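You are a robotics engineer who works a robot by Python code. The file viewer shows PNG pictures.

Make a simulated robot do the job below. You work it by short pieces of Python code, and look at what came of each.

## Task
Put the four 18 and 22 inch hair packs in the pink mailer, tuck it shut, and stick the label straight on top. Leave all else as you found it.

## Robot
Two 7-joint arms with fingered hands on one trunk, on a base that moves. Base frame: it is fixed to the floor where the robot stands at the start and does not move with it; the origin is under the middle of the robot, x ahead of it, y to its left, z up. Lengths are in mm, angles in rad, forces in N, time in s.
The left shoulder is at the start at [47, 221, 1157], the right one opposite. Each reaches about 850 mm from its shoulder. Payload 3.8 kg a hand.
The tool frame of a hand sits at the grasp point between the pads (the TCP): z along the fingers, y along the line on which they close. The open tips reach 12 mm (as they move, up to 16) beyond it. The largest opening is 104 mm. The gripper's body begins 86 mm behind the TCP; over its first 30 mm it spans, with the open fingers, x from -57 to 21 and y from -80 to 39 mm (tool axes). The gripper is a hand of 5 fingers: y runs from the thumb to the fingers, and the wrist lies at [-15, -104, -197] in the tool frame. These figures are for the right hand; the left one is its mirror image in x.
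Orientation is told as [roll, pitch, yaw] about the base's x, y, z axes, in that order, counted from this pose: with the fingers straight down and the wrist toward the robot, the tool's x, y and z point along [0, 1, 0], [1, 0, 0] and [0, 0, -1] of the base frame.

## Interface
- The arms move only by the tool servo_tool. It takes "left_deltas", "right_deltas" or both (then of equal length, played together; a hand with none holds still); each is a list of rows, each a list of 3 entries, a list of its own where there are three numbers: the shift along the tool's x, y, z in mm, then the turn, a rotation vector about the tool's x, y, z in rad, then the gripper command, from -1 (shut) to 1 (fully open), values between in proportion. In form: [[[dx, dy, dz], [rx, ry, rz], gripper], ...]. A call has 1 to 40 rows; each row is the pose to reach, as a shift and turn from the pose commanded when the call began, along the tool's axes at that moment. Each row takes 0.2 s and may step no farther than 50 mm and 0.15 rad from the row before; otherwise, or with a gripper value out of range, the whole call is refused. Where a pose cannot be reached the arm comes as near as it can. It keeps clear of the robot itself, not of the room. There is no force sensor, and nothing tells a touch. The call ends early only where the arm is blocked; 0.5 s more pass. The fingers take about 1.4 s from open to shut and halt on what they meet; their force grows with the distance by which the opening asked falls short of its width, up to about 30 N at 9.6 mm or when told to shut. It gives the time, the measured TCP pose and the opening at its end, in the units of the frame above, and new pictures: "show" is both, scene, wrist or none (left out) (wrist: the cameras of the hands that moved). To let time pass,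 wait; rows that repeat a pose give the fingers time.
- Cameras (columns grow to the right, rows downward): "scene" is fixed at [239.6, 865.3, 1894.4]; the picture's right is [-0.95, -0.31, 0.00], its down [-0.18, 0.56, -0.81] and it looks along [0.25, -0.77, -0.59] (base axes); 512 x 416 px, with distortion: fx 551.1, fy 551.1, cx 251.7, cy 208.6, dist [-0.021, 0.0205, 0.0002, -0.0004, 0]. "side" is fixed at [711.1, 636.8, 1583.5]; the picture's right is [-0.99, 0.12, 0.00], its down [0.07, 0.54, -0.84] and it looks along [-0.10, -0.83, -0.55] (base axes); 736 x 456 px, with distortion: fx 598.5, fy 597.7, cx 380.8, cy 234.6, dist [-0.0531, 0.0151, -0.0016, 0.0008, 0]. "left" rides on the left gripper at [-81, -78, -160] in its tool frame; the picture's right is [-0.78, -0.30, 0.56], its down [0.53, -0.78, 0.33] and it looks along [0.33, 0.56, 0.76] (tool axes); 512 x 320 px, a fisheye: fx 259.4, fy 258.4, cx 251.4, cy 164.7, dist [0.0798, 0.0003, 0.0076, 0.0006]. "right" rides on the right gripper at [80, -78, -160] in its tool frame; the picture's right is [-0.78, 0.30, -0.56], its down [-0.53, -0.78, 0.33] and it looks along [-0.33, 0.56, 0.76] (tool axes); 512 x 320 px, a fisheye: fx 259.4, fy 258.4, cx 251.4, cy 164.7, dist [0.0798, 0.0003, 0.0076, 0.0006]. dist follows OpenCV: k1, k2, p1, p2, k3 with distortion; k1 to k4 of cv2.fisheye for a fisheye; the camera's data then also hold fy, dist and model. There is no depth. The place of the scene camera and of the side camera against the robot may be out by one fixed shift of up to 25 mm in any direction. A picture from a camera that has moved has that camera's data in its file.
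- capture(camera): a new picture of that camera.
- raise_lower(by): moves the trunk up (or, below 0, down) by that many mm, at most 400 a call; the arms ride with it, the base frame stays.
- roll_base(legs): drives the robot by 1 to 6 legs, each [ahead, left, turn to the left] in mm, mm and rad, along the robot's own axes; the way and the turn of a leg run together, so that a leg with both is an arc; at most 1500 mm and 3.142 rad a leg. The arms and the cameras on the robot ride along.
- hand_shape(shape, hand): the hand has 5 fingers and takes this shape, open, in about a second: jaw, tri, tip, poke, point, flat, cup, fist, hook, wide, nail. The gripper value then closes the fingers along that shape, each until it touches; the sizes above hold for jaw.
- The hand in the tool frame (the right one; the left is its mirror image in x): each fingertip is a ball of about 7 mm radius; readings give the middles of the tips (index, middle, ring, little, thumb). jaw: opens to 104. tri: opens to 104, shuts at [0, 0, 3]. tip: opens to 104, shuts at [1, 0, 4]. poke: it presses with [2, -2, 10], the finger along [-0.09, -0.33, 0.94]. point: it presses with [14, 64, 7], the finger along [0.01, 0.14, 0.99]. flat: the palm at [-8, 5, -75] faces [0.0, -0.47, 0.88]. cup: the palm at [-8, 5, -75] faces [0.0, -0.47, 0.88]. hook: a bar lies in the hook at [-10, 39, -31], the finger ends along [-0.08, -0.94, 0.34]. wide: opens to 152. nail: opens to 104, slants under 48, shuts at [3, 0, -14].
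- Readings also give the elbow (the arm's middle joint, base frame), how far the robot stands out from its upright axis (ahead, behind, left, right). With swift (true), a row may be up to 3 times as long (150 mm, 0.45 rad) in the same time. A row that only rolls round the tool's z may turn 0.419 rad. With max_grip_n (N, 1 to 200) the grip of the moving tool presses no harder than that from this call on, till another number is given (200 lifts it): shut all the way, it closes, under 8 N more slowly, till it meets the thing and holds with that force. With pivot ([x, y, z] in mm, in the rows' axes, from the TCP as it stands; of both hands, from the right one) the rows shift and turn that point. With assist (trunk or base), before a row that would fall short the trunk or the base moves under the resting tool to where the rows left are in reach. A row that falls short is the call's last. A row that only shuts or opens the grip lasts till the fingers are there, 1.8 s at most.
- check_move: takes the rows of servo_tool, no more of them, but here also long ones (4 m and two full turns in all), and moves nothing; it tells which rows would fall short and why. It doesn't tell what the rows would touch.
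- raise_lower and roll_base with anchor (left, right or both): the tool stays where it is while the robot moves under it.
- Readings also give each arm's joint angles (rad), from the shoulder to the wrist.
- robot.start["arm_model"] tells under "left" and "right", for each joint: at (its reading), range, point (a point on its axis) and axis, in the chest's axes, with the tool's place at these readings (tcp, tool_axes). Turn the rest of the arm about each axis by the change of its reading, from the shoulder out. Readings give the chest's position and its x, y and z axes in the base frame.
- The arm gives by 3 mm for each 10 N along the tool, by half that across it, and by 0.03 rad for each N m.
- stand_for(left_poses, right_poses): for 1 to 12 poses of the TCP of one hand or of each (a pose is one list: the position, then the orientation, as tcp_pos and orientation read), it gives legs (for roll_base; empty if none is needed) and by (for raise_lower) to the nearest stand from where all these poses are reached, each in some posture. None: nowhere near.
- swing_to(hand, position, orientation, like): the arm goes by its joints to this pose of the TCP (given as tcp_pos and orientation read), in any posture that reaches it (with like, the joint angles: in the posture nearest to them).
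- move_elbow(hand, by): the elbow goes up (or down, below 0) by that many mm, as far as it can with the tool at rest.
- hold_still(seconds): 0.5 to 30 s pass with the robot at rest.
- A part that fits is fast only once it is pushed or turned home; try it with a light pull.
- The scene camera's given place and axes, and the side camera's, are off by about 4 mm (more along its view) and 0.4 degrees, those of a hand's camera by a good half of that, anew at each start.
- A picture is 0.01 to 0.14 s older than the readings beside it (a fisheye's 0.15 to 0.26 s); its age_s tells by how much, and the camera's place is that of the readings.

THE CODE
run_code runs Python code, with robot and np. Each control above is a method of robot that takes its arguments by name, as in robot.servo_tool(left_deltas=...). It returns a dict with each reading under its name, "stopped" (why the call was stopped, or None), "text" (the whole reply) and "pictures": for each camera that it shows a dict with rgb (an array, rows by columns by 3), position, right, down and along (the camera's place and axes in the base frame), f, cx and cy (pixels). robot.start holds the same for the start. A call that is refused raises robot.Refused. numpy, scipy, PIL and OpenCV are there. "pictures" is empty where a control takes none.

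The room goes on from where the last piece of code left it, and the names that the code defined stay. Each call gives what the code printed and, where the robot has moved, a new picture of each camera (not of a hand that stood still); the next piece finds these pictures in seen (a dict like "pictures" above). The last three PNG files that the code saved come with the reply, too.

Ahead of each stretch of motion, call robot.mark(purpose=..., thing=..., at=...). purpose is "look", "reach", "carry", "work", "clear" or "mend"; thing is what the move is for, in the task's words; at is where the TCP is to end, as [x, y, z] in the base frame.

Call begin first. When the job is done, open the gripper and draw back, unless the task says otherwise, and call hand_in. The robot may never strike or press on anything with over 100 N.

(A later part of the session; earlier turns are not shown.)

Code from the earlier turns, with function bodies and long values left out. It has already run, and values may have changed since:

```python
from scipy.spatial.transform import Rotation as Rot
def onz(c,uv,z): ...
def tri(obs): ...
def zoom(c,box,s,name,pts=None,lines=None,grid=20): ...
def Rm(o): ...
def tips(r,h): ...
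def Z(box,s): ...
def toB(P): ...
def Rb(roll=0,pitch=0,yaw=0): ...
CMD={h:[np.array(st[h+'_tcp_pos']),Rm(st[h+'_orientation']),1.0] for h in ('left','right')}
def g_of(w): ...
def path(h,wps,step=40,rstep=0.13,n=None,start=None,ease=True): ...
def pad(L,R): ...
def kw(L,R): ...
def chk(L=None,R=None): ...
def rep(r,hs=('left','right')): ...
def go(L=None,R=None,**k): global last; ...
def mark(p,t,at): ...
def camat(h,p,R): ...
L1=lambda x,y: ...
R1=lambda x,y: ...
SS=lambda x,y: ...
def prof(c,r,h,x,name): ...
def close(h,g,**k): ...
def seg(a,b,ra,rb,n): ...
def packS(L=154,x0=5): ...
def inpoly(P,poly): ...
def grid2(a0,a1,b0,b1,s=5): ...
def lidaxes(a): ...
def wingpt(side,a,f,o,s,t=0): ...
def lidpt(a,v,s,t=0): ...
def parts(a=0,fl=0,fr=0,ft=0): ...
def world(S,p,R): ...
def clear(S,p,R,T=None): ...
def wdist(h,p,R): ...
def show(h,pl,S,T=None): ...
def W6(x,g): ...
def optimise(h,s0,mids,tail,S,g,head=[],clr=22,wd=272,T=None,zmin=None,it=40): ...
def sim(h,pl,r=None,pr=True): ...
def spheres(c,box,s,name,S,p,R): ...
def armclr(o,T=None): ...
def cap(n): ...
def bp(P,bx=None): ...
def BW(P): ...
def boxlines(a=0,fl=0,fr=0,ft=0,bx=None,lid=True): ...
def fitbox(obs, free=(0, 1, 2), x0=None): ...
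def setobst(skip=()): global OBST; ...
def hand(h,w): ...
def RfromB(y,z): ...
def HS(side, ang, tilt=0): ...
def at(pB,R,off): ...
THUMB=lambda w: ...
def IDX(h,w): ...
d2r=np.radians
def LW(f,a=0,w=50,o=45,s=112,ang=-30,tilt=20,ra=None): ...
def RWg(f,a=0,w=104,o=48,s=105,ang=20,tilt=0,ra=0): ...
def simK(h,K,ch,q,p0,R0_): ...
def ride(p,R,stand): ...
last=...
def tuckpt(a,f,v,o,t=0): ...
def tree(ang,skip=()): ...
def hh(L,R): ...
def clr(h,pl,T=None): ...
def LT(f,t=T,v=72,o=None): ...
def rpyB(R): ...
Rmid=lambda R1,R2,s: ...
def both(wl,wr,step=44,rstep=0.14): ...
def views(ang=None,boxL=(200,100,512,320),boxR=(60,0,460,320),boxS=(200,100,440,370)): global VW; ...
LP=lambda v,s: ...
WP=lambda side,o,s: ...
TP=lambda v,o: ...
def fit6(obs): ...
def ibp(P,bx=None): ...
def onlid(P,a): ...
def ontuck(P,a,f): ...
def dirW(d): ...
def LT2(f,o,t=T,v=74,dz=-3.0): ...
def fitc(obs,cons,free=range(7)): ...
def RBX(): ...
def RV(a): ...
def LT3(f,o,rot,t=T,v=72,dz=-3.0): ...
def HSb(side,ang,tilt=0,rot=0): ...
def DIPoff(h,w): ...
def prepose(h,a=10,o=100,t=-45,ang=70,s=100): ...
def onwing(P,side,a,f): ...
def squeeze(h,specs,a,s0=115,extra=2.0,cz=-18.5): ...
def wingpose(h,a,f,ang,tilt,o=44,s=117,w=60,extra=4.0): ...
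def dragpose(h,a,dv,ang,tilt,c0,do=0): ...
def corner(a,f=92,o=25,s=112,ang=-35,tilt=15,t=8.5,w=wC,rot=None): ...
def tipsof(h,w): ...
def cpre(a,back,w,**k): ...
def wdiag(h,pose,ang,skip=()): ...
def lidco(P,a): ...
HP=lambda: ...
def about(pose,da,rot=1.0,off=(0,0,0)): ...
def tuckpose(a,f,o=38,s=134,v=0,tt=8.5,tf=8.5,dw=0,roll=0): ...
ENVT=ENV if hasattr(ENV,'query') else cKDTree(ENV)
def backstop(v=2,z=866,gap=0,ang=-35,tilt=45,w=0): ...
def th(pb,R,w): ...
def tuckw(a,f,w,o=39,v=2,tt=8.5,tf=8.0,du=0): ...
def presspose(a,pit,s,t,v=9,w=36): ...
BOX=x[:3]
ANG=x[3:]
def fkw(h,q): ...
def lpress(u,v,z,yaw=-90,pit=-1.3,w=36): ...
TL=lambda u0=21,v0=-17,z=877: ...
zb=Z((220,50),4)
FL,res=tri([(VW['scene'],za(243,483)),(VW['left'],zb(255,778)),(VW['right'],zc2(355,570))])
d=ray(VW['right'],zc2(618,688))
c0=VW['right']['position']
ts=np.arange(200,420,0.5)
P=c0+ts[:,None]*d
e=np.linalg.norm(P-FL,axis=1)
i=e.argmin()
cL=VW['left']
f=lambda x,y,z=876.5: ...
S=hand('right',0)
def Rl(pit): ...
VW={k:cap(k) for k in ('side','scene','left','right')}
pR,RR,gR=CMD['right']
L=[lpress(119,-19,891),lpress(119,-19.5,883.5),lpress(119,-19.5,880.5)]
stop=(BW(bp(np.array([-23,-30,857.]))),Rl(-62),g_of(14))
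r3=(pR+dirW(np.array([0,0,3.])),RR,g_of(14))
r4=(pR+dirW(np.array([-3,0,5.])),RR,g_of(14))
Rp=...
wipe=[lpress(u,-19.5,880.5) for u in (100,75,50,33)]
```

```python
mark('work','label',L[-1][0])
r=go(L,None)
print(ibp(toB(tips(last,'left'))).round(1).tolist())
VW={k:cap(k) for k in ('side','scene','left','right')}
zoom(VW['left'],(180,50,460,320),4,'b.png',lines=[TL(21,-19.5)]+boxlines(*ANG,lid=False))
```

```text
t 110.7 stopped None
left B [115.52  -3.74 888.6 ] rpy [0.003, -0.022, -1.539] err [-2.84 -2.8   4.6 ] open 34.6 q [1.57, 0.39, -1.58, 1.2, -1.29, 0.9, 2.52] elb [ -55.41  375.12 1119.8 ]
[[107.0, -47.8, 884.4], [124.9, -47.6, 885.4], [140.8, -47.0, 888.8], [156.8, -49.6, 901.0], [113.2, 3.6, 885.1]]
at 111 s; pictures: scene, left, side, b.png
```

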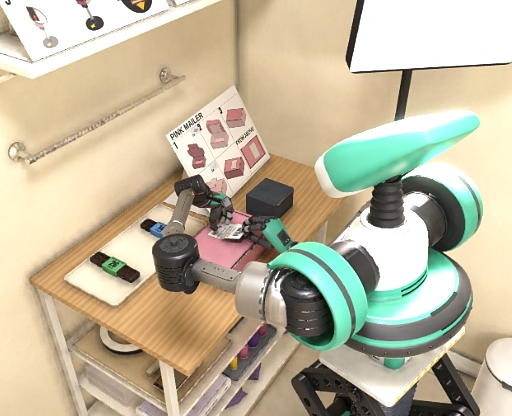

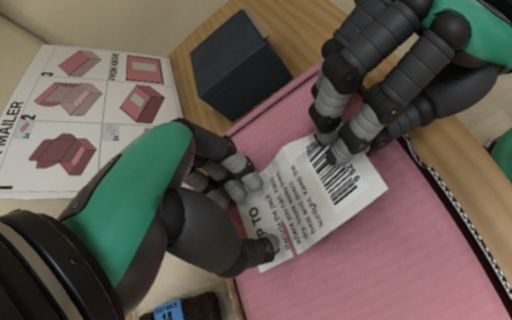

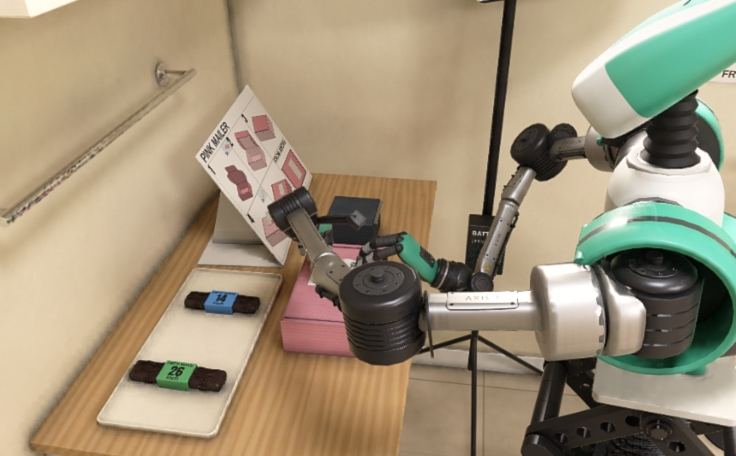

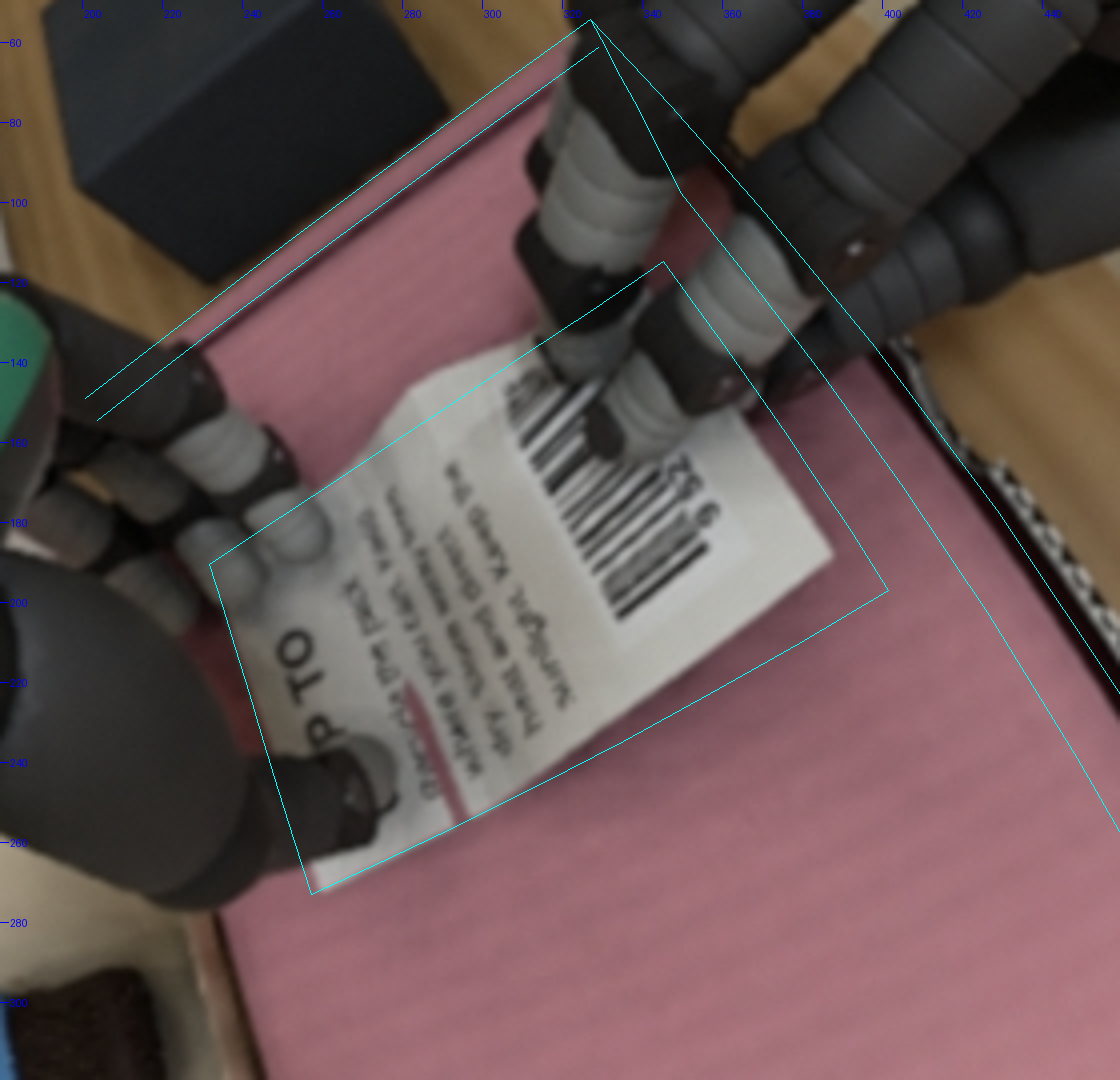

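```python
Rp=Rp[3:]
mark('clear','label',stop[0])
r=go(None,Rp)
VW={k:cap(k) for k in ('side','scene','left','right')}
zoom(VW['scene'],(180,180,300,280),9,'a.png',lines=[TL(21,-19.5)])
zoom(VW['left'],(180,50,460,320),4,'b.png',lines=[TL(21,-19.5)]+boxlines(*ANG,lid=False))
print(ibp(toB(tips(last,'left'))).round(1).tolist(),ibp(toB(tips(last,'right'))).round(1).tolist())
```

```text
t 113.0 stopped None
right B [-25.18 -14.8  873.3 ] rpy [0.007, -1.11, 0.025] err [-4.44  1.15 16.3 ] open 16.4 q [1.19, 0.84, -2.07, 2.11, -1.12, -1.43, 2.1] elb [-328.05 -303.09 1039.6 ]
[[104.2, -47.1, 884.2], [122.1, -46.8, 885.1], [137.9, -46.3, 888.6], [154.0, -48.8, 900.8], [111.6, 3.7, 885.7]] [[-15.8, -23.3, 886.3], [-15.5, -39.0, 886.8], [-19.1, -57.1, 888.3], [-33.1, -71.1, 889.2], [-31.0, -26.5, 882.8]]
at 113 s; pictures: scene, right, left, side, a.png, b.png
```

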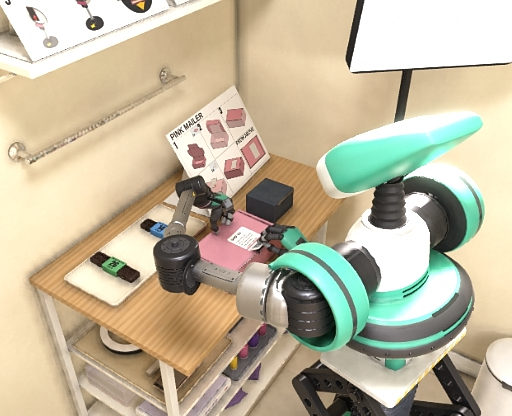

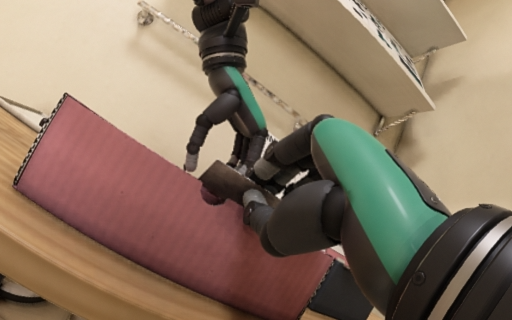

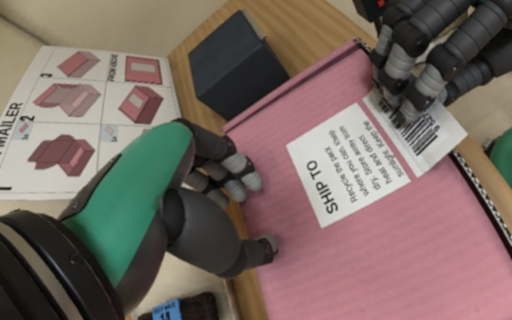

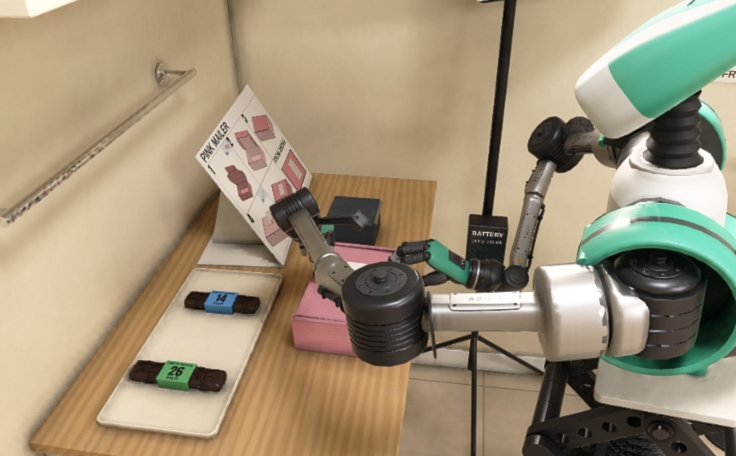

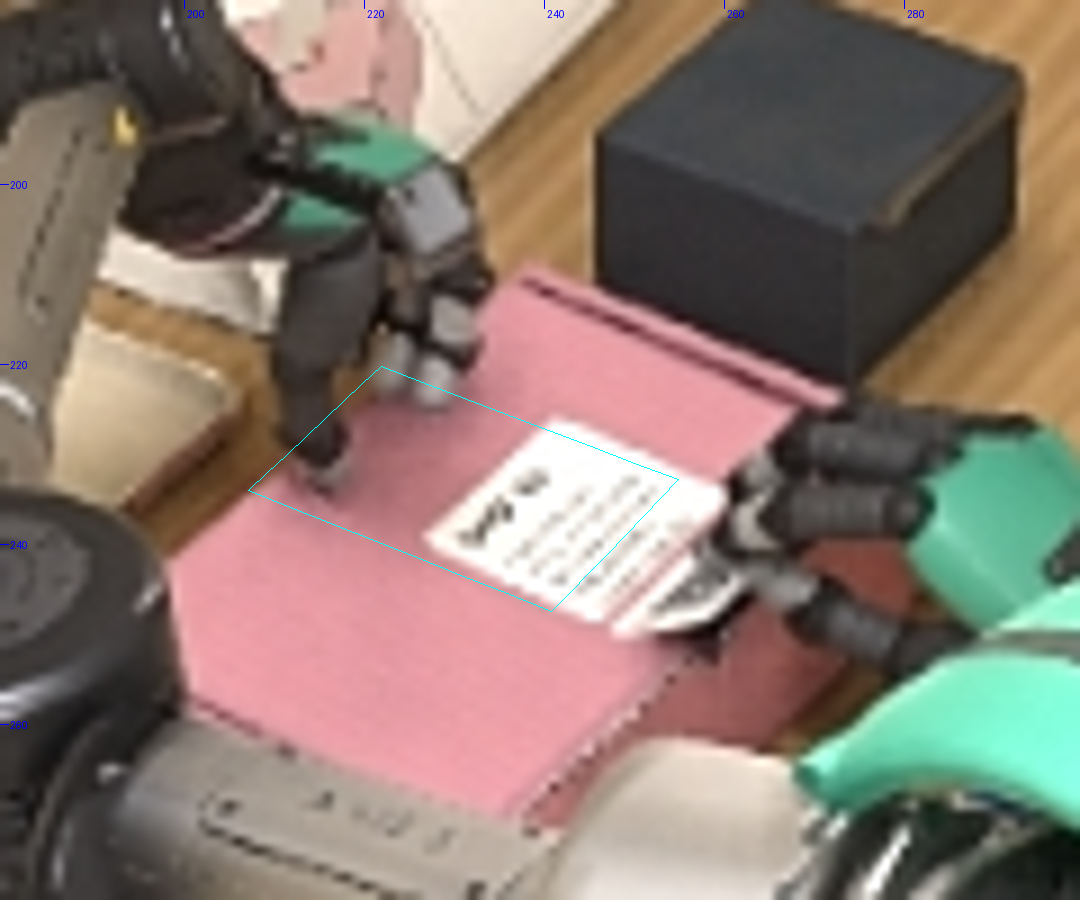

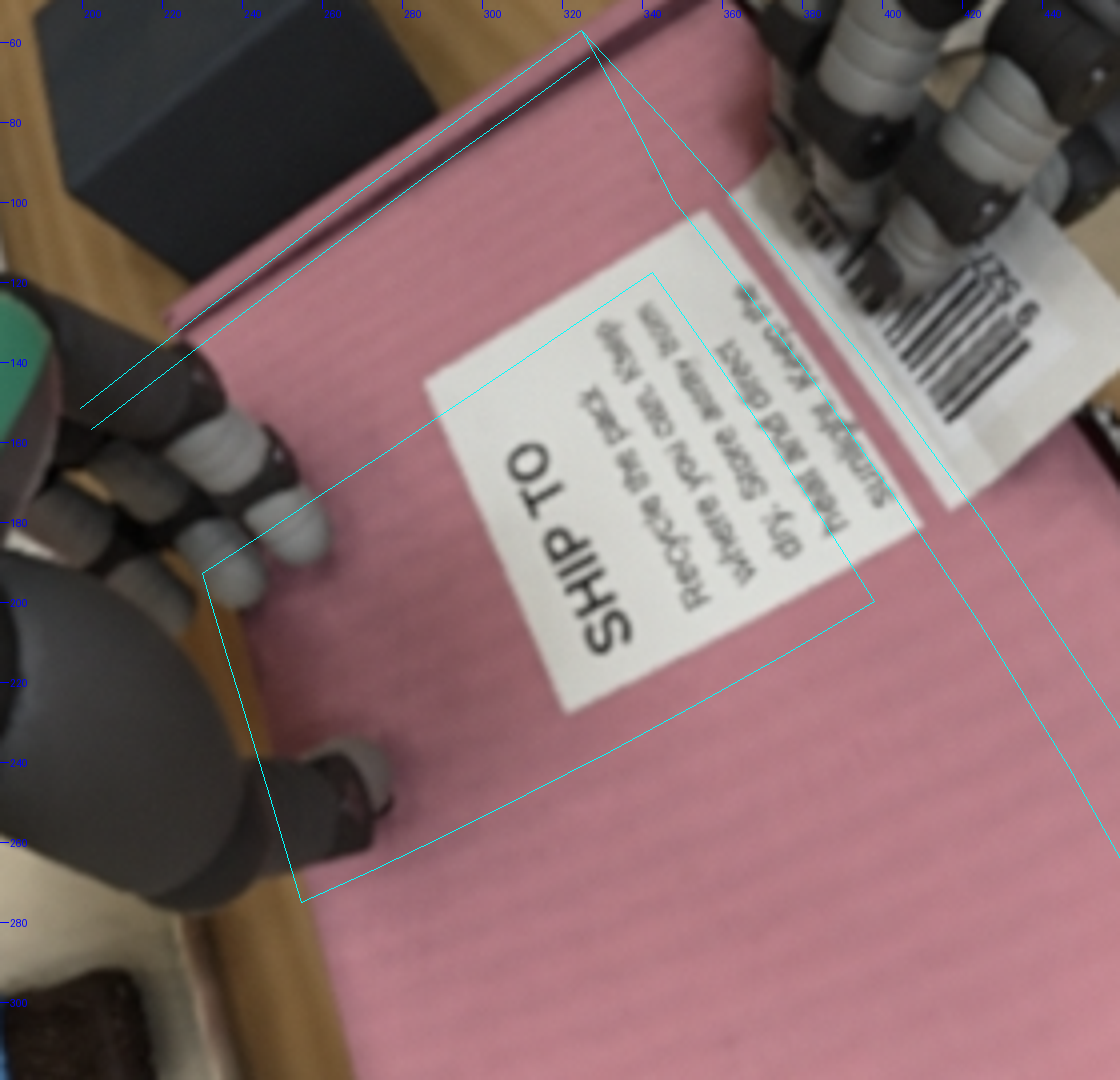

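```python
print(last['text'])
T=tips(last,'right')
zoom(VW['right'],(185,130,315,240),8.5,'a.png',pts=T)
zoom(VW['left'],(340,20,500,190),6.5,'b.png',pts=T)
zoom(VW['side'],(370,225,470,305),11,'c.png',pts=T)
```

```text
time: 113.0
left_tcp_pos: [705.8, -285.8, 888.4]
left_orientation: [0.003, -0.019, -1.806]
left_opening: 35.9
left_shape: jaw
left_fingertips: [[-6.6, 25.6, 4.7], [11.3, 25.4, 3.8], [27.2, 24.9, 0.4], [43.3, 27.7, -11.7], [0.9, -25.1, 2.2]]
left_joint angles: [1.566, 0.394, -1.58, 1.204, -1.293, 0.894, 2.515]
left_elbow: [643.0, 121.8, 1119.6]
right_tcp_pos: [569.8, -260.6, 873.3]
right_orientation: [0.007, -1.11, -0.243]
right_opening: 16.4
right_shape: jaw
right_fingertips: [[5.5, 16.8, 4.6], [-10.2, 17.4, 4.6], [-28.3, 17.2, 0.7], [-42.3, 11.8, -12.2], [2.2, 6.9, -7.4]]
right_joint angles: [1.194, 0.836, -2.072, 2.107, -1.122, -1.428, 2.103]
right_elbow: [201.4, -458.4, 1039.6]
right joints allow a turn about the tool's z of: [2.793, -1.92]
trunk travel left (down, up): [-233.0, 224.0]
robot x, y, heading: [204.6, 20.8, -0.51]
stands out: [650.0, 384.0, 373.0, 492.0]
chest position: [210.9, 16.4, 1161.5]
chest axes: [[0.8639, -0.4872, -0.1277], [0.4912, 0.871, 0.0], [0.1112, -0.0627, 0.9918]]
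at 113 s; pictures: a.png, b.png, c.png
```

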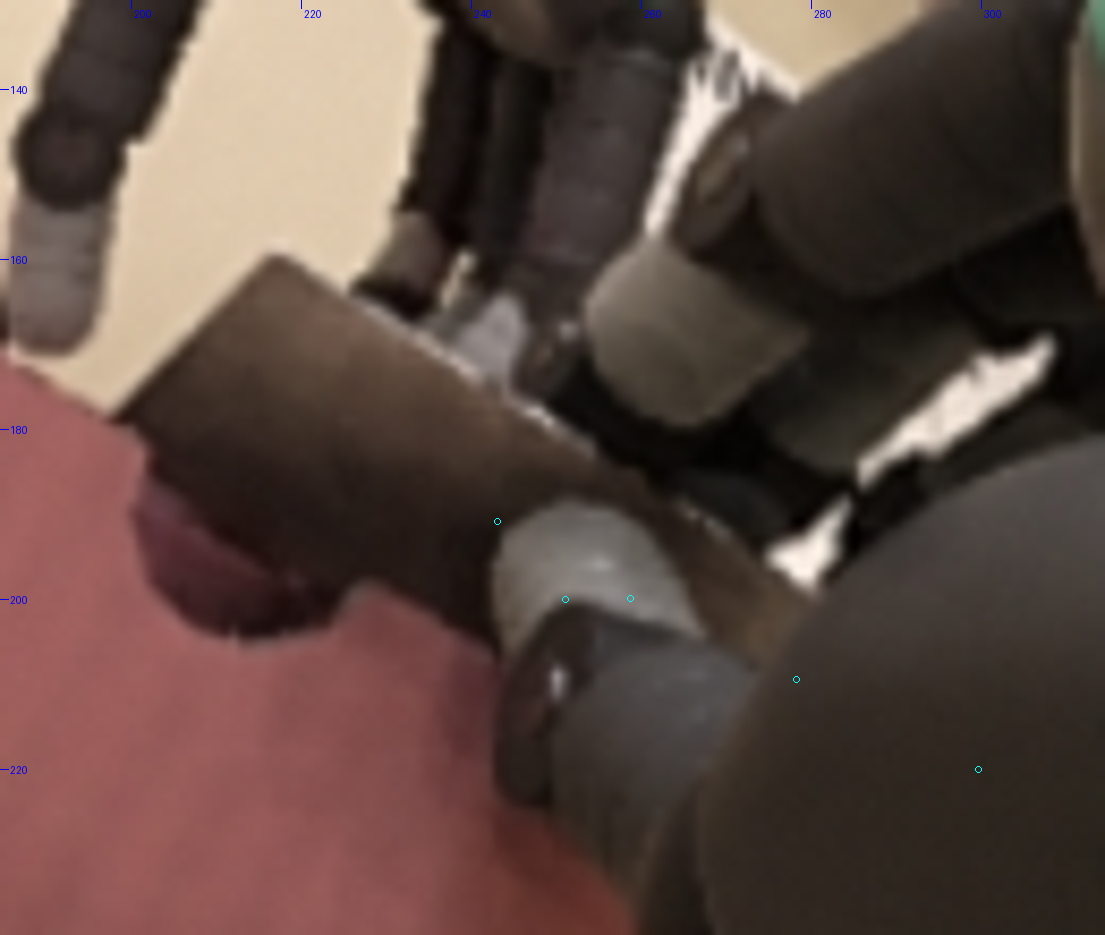

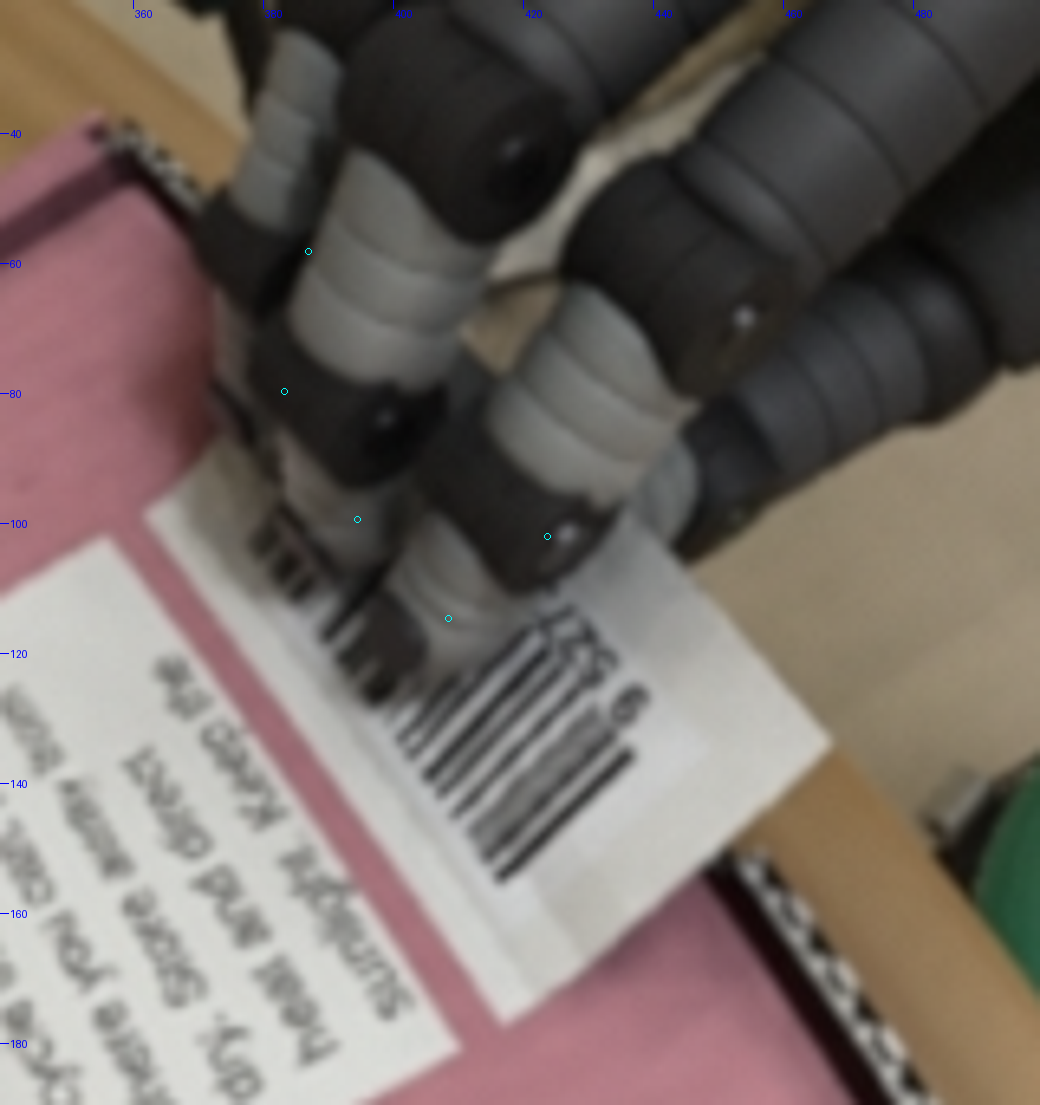

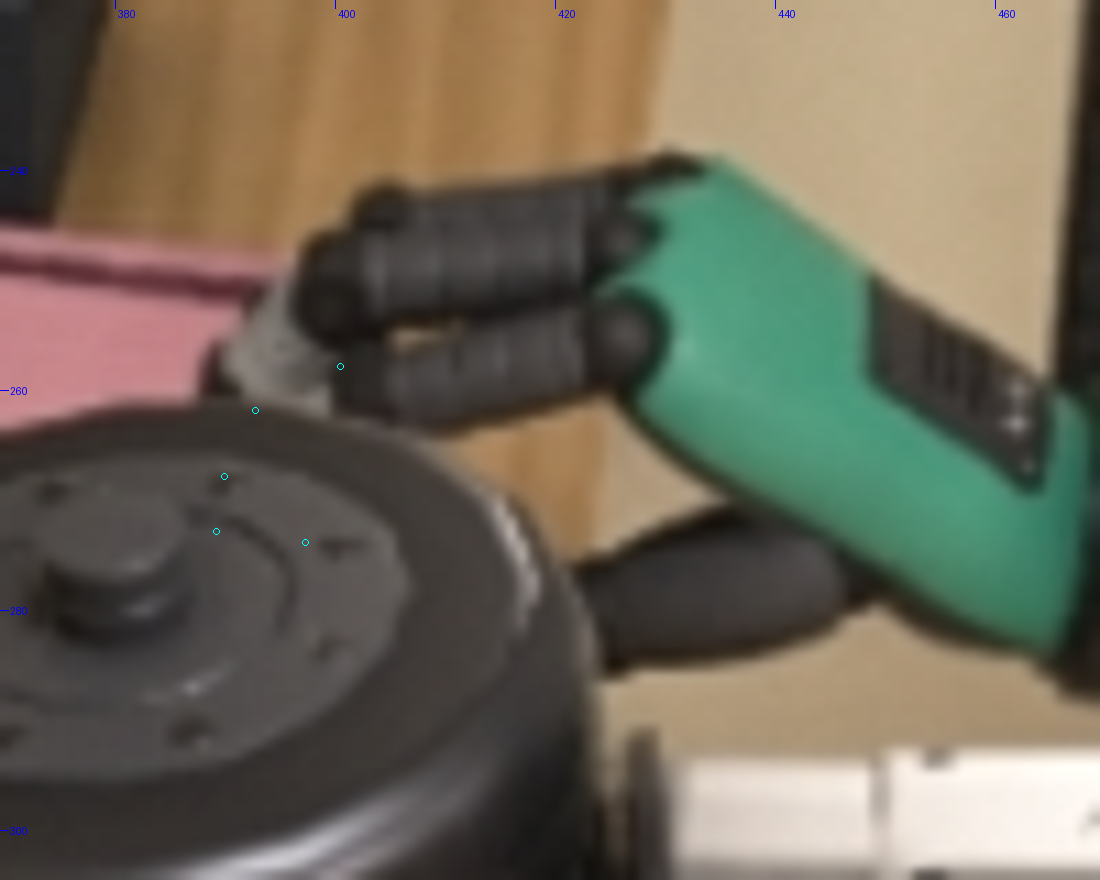

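```python
zoom(VW['left'],(200,0,512,320),3.5,'a.png')
zoom(VW['right'],(0,70,360,320),3.2,'b.png')
zoom(VW['side'],(275,225,420,370),7,'c.png')
za=Z((185,130),8.5); zb=Z((340,20),6.5)
NL,res=tri([(VW['right'],za(275,255)),(VW['left'],zb(832,742))]); print('NL',ibp(toB(NL)),res)
Rr_=Rm(last['right_orientation']); print('tool',Rr_.T@(NL-np.array(last['right_tcp_pos'])))
print('before',Rb(0,-1.385,0).T@(dirW(np.array([35.22-42.65,19.99+19.77,939.72-938]))))
```

```text
NL [-33.84  12.   893.68] [array([-0.4, -0.1]), array([-0.2, -0.5])]
tool [ 40.77  15.27 -14.79]
before [39.5   0.09 -8.86]
at 113 s; pictures: a.png, b.png, c.png
```

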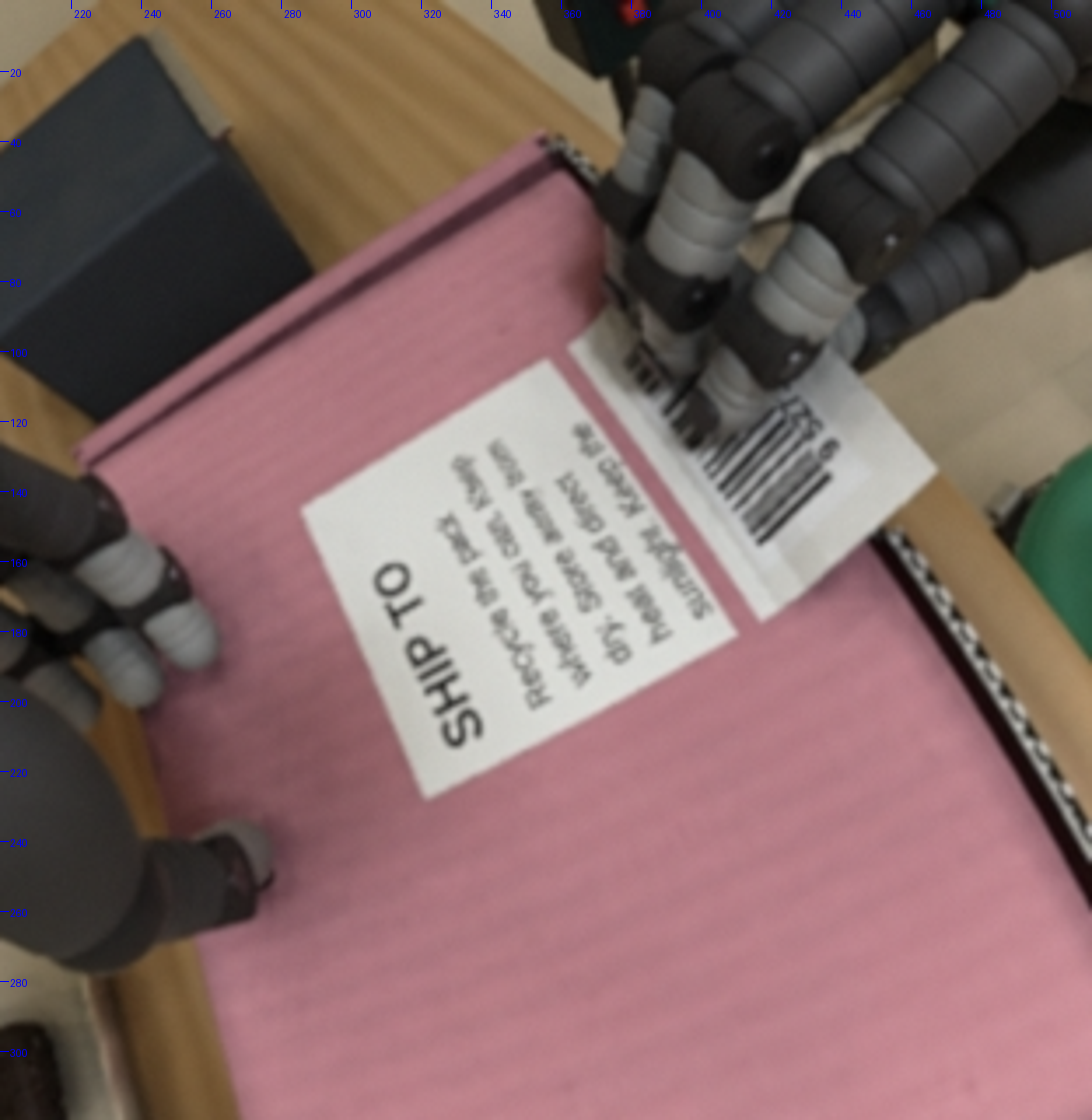

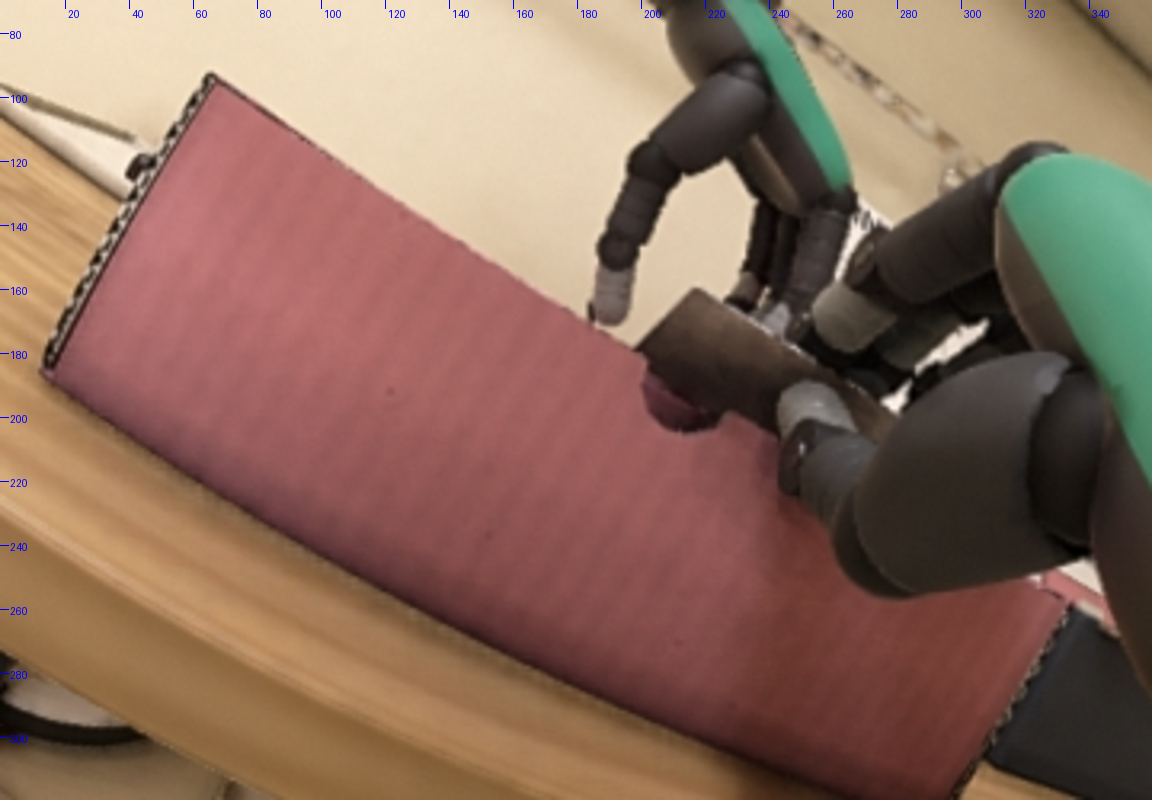

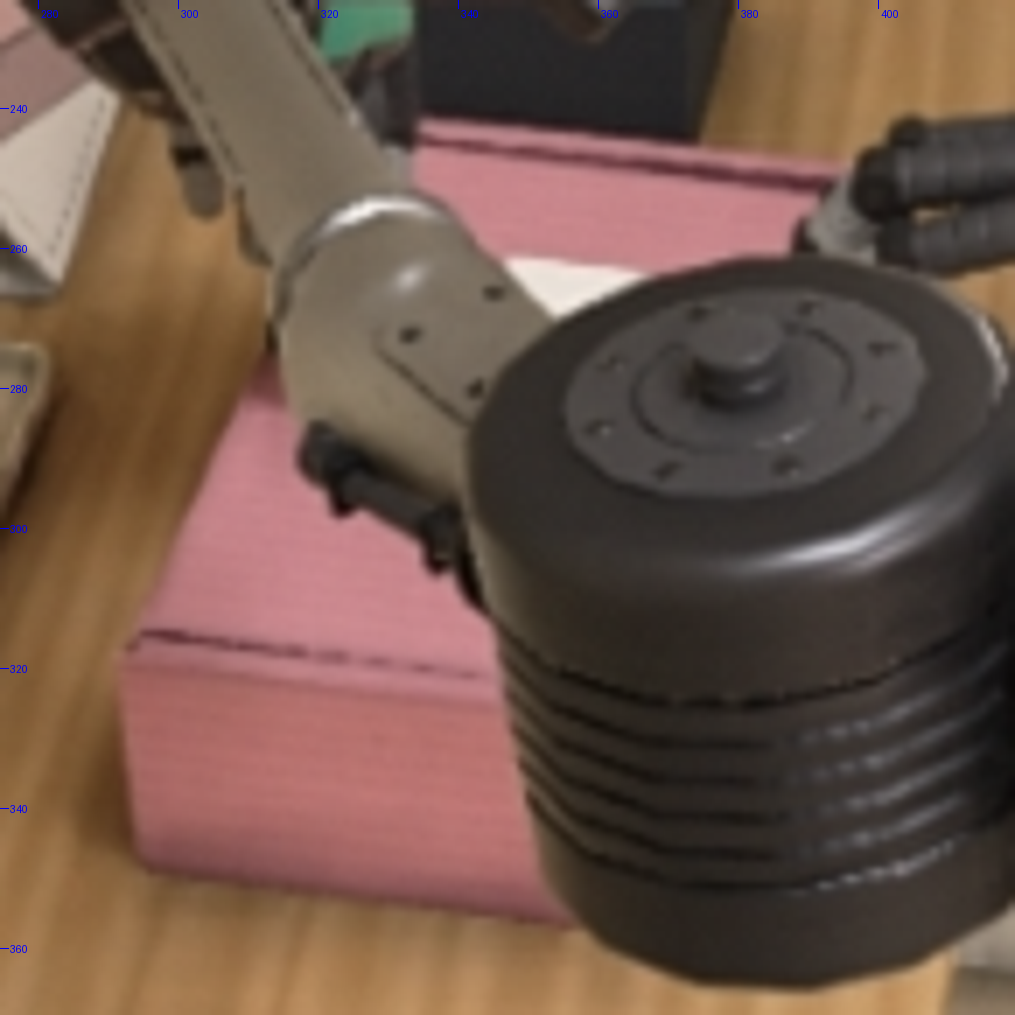

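```python
za=Z((200,0),3.5); zb=Z((0,70),3.2); zs_=Z((275,225),7)
BOX0=BOX.copy()
obs=[(VW['left'],za(548,133),np.array([-5,-125,877.])),(VW['left'],za(75,448),np.array([157,-125,877.])),
(VW['right'],zb(210,72),np.array([-5,122,877.])),(VW['right'],zb(41,372),np.array([-5,122,805.])),(VW['right'],zb(1072,600),np.array([-5,-125,877.])),
(VW['side'],zs_(121,662),np.array([157,122,877.])),(VW['side'],zs_(138,866),np.array([157,122,805.]))]
x=fitc(obs,[],range(3)); BOX=x[:3]; setobst()
cL=VW['left']; f=lambda x,y,z=877:ibp(toB(onz(cL,za(x,y),z))).round(1)
print('label FL',f(426,800),'FR',f(299,510),'crease L',f(738,635),f(762,623),'crease R',f(549,357),f(568,347))
print('right gap',f(540,165),f(300,310),f(100,455),'front',f(900,540),f(1085,850),f(560,150),'back',f(145,730),f(200,950),f(240,1110))
print('NL',ibp(toB(NL)),ibp(toB(tips(last,'right'))).round(1).tolist(),ibp(toB(tips(last,'left'))).round(1).tolist())
```

```text
fit [-21.4  13.4] deg [-1.6 90.5 87.  87.  91. ] res [ 0.4 -1.2 -0.9  1.5  1.1 -0.6 -0.1 -3.8 -0.1  0.2  0.2 -1.8  1.1 -0.9]
label FL [ 96.5  13.4 877. ] FR [ 98.8 -62.7 877. ] crease L [ 30.   12.4 877. ] [ 25.1  12.6 877. ] crease R [ 31.3 -62.6 877. ] [ 26.6 -62.2 877. ]
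right gap [   3.6 -115.4  877. ] [  76.8 -119.4  877. ] [ 147.7 -117.2  877. ] front [ -4.5  12.1 877. ] [ -2.9  72.6 877. ] [  -2.9 -116.1  877. ] back [154.8 -30.7 877. ] [155.   23.9 877. ] [155.5  58.8 877. ]
NL [-11.79   9.76 893.68] [[8.3, -24.4, 886.3], [9.5, -40.0, 886.8], [7.0, -58.3, 888.3], [-6.1, -73.1, 889.2], [-6.6, -28.5, 882.8]] [[129.5, -40.9, 884.2], [147.3, -39.6, 885.1], [163.2, -38.1, 888.6], [179.4, -39.7, 900.8], [133.9, 10.2, 885.7]]
at 113 s; pictures: none, as the robot has not moved
```

```python
pR,RR,gR=CMD['right']
Rp=[(pR+dirW(np.array([du,0,dz])),RR,gR) for du,dz in [(-1.5,14),(-2,30),(-1,41)]]
mark('mend','label',Rp[-1][0])
r=go(None,Rp)
print(last['right_fingertips'],ibp(toB(tips(last,'right'))).round(1).tolist())
VW={k:cap(k) for k in ('side','scene','left','right')}
T=tips(last,'right')
zoom(VW['right'],(165,140,315,270),7.5,'a.png',pts=T)
zoom(VW['left'],(260,0,512,250),4.4,'b.png',pts=T)
zoom(VW['scene'],(200,200,300,270),11,'c.png',pts=T)
```

```text
t 114.1 stopped None
right B [-23.17 -15.7  898.7 ] rpy [-0.0, -1.087, 0.029] err [-1.43  0.22  0.7 ] open 12.4 q [1.25, 0.89, -2.05, 2.21, -1.06, -1.4, 2.04] elb [-330.98 -315.09 1051.4 ]
[[6.0, 14.0, 4.1], [-10.6, 14.0, 4.3], [-27.9, 15.1, 0.0], [-42.4, 16.2, -12.0], [2.2, -14.9, 2.8]] [[8.9, -24.8, 909.2], [10.0, -41.3, 909.1], [7.7, -58.8, 912.1], [-1.5, -73.8, 918.6], [-5.5, -29.4, 884.2]]
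at 114 s; pictures: scene, right, side, a.png, b.png, c.png
```

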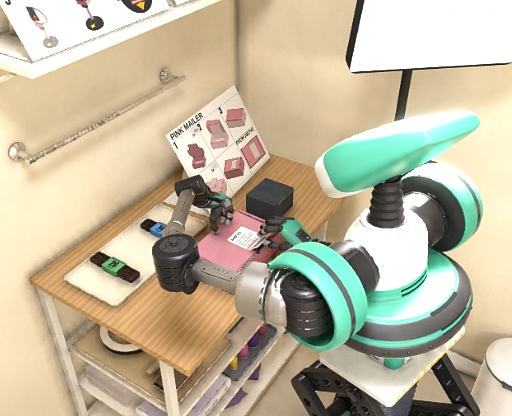

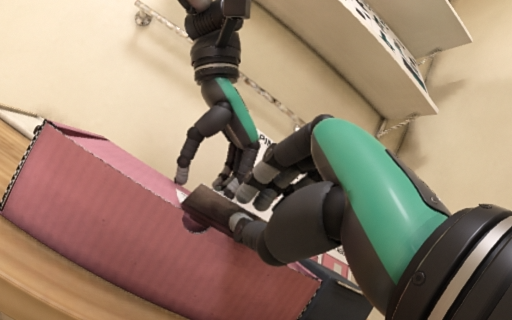

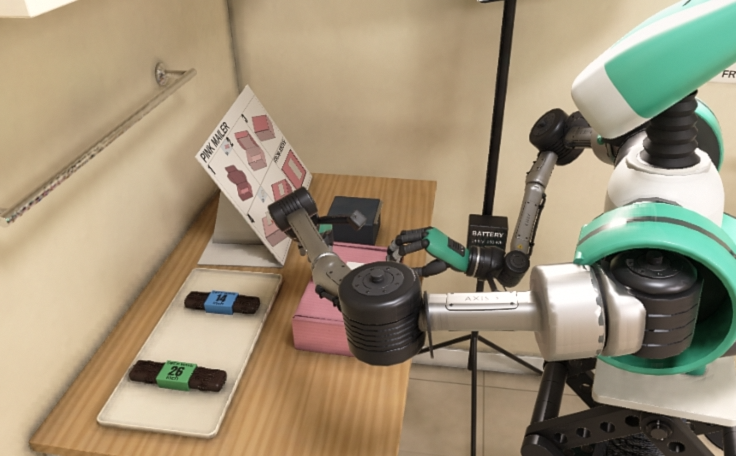

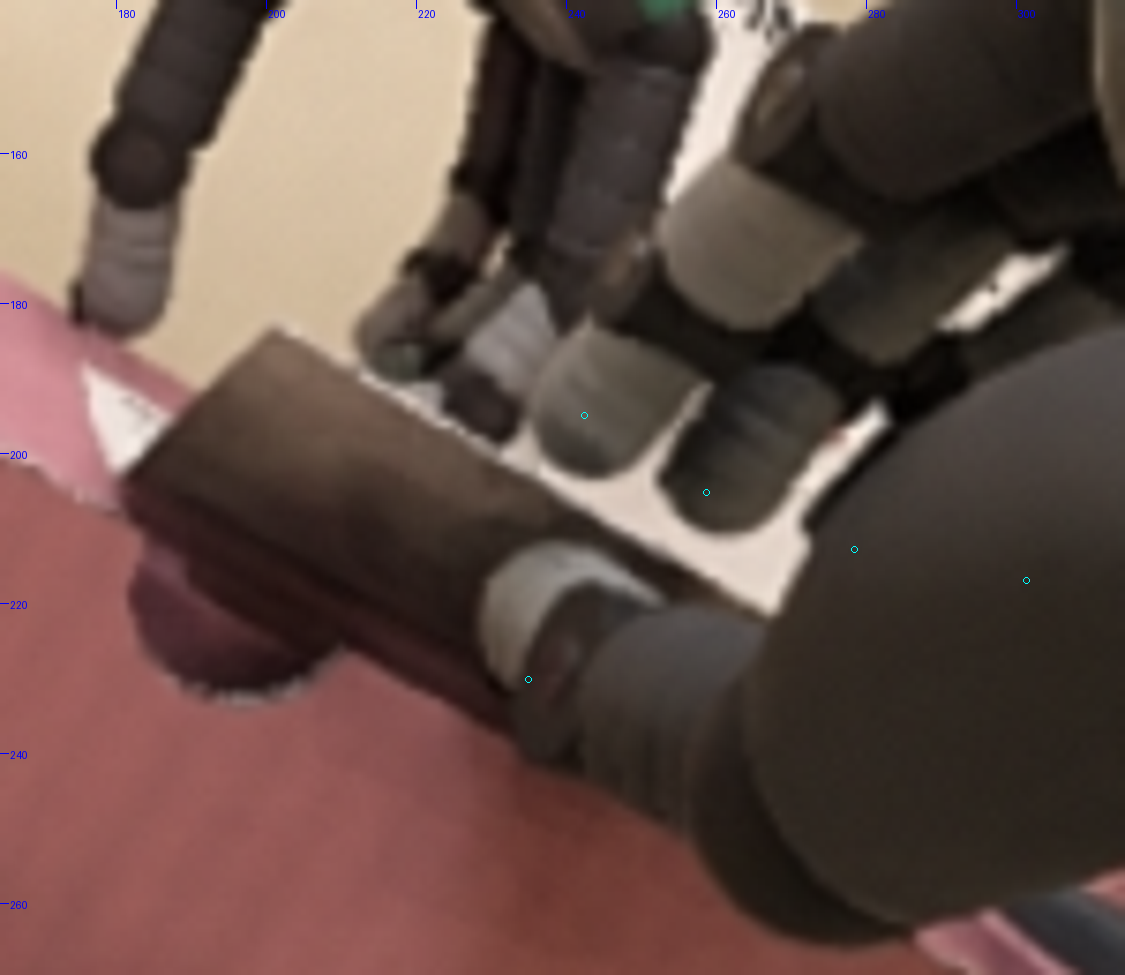

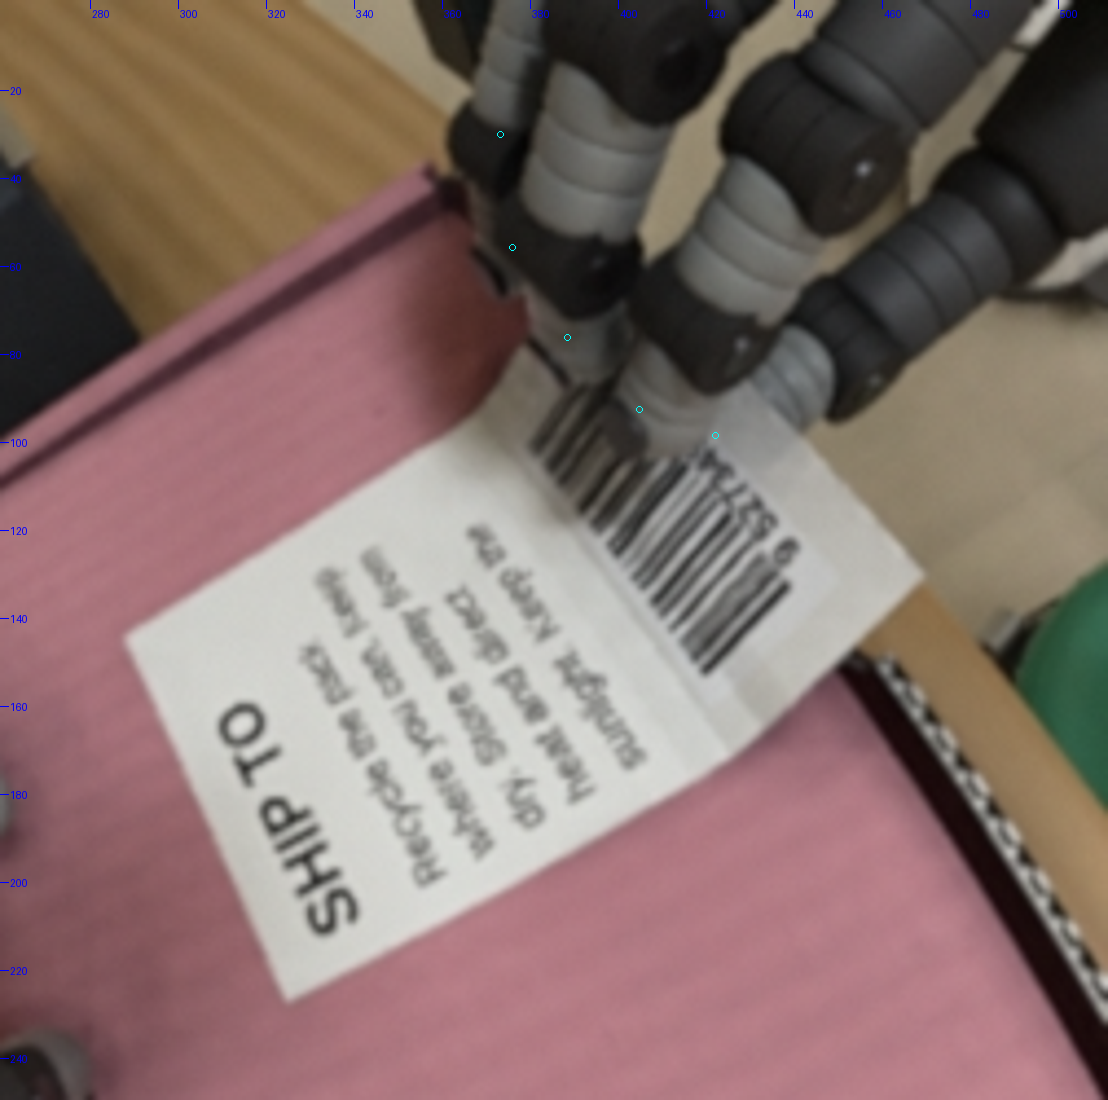

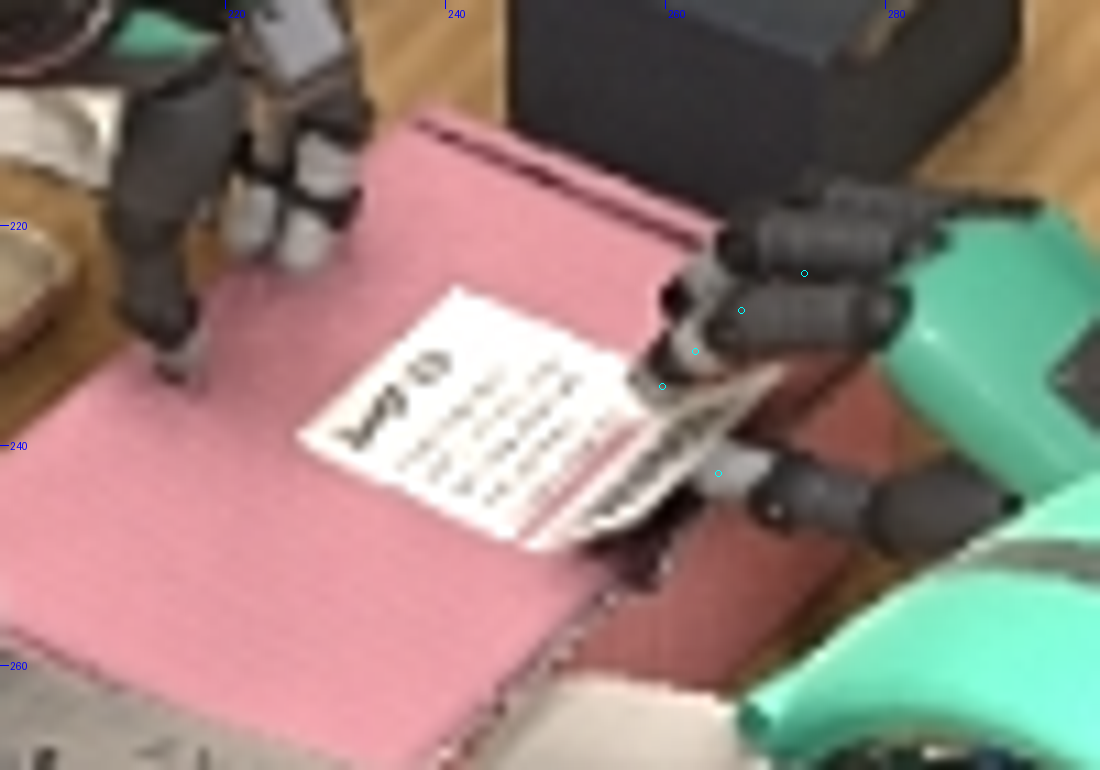

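```python
def Rl(pit,yaw=-1.0): return Rot.from_euler('z',d2r(yaw)).as_matrix()@Rb(0,d2r(pit),0)
pR,RR,gR=CMD['right']; b=ibp(toB(pR)); print(b)
Rp=[(pR+dirW(np.array([-1,0,-1.])),RR,-1),(BW(bp(b+[0,0,6])),Rl(-67,0.8),-1),(BW(bp(b+[2,0,14])),Rl(-73,0),-1),(BW(bp(b+[4,0,22])),Rl(-78,-0.8),-1)]
mark('mend','label',Rp[-1][0])
r=go(None,Rp[:1]); r=go(None,Rp[1:])
print(last['right_fingertips'],ibp(toB(tips(last,'right'))).round(1).tolist())
VW={k:cap(k) for k in ('side','scene','left','right')}
zoom(VW['right'],(20,90,315,300),3.8,'a.png')
zoom(VW['left'],(230,0,512,270),4,'b.png')
zoom(VW['scene'],(190,200,300,280),10,'c.png')
```

```text
[  0.54 -31.51 898.  ]
t 114.8 stopped None
right B [-22.86 -16.44 898.5 ] rpy [0.0, -1.088, 0.027] err [-0.12 -0.55  1.5 ] open 3.3 q [1.24, 0.88, -2.05, 2.2, -1.06, -1.4, 2.04] elb [-330.98 -315.09 1051.4 ]
t 115.9 stopped None
right B [-17.28 -17.5  920.6 ] rpy [0.008, -1.358, -0.024] err [ 0.46 -1.47  0.6 ] open 0.0 q [1.18, 0.78, -2.05, 2.06, -1.3, -1.59, 2.1] elb [-317.43 -295.71 1031.5 ]
[[4.7, 3.6, 3.7], [-10.6, 3.4, 3.1], [-27.5, 0.4, 0.8], [-43.3, 2.0, -12.0], [0.7, -7.6, 2.0]] [[9.4, -28.2, 923.3], [8.9, -43.5, 923.3], [6.2, -60.5, 920.8], [-5.7, -76.4, 925.0], [5.4, -32.3, 912.8]]
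at 116 s; pictures: scene, right, side, a.png, b.png, c.png
```

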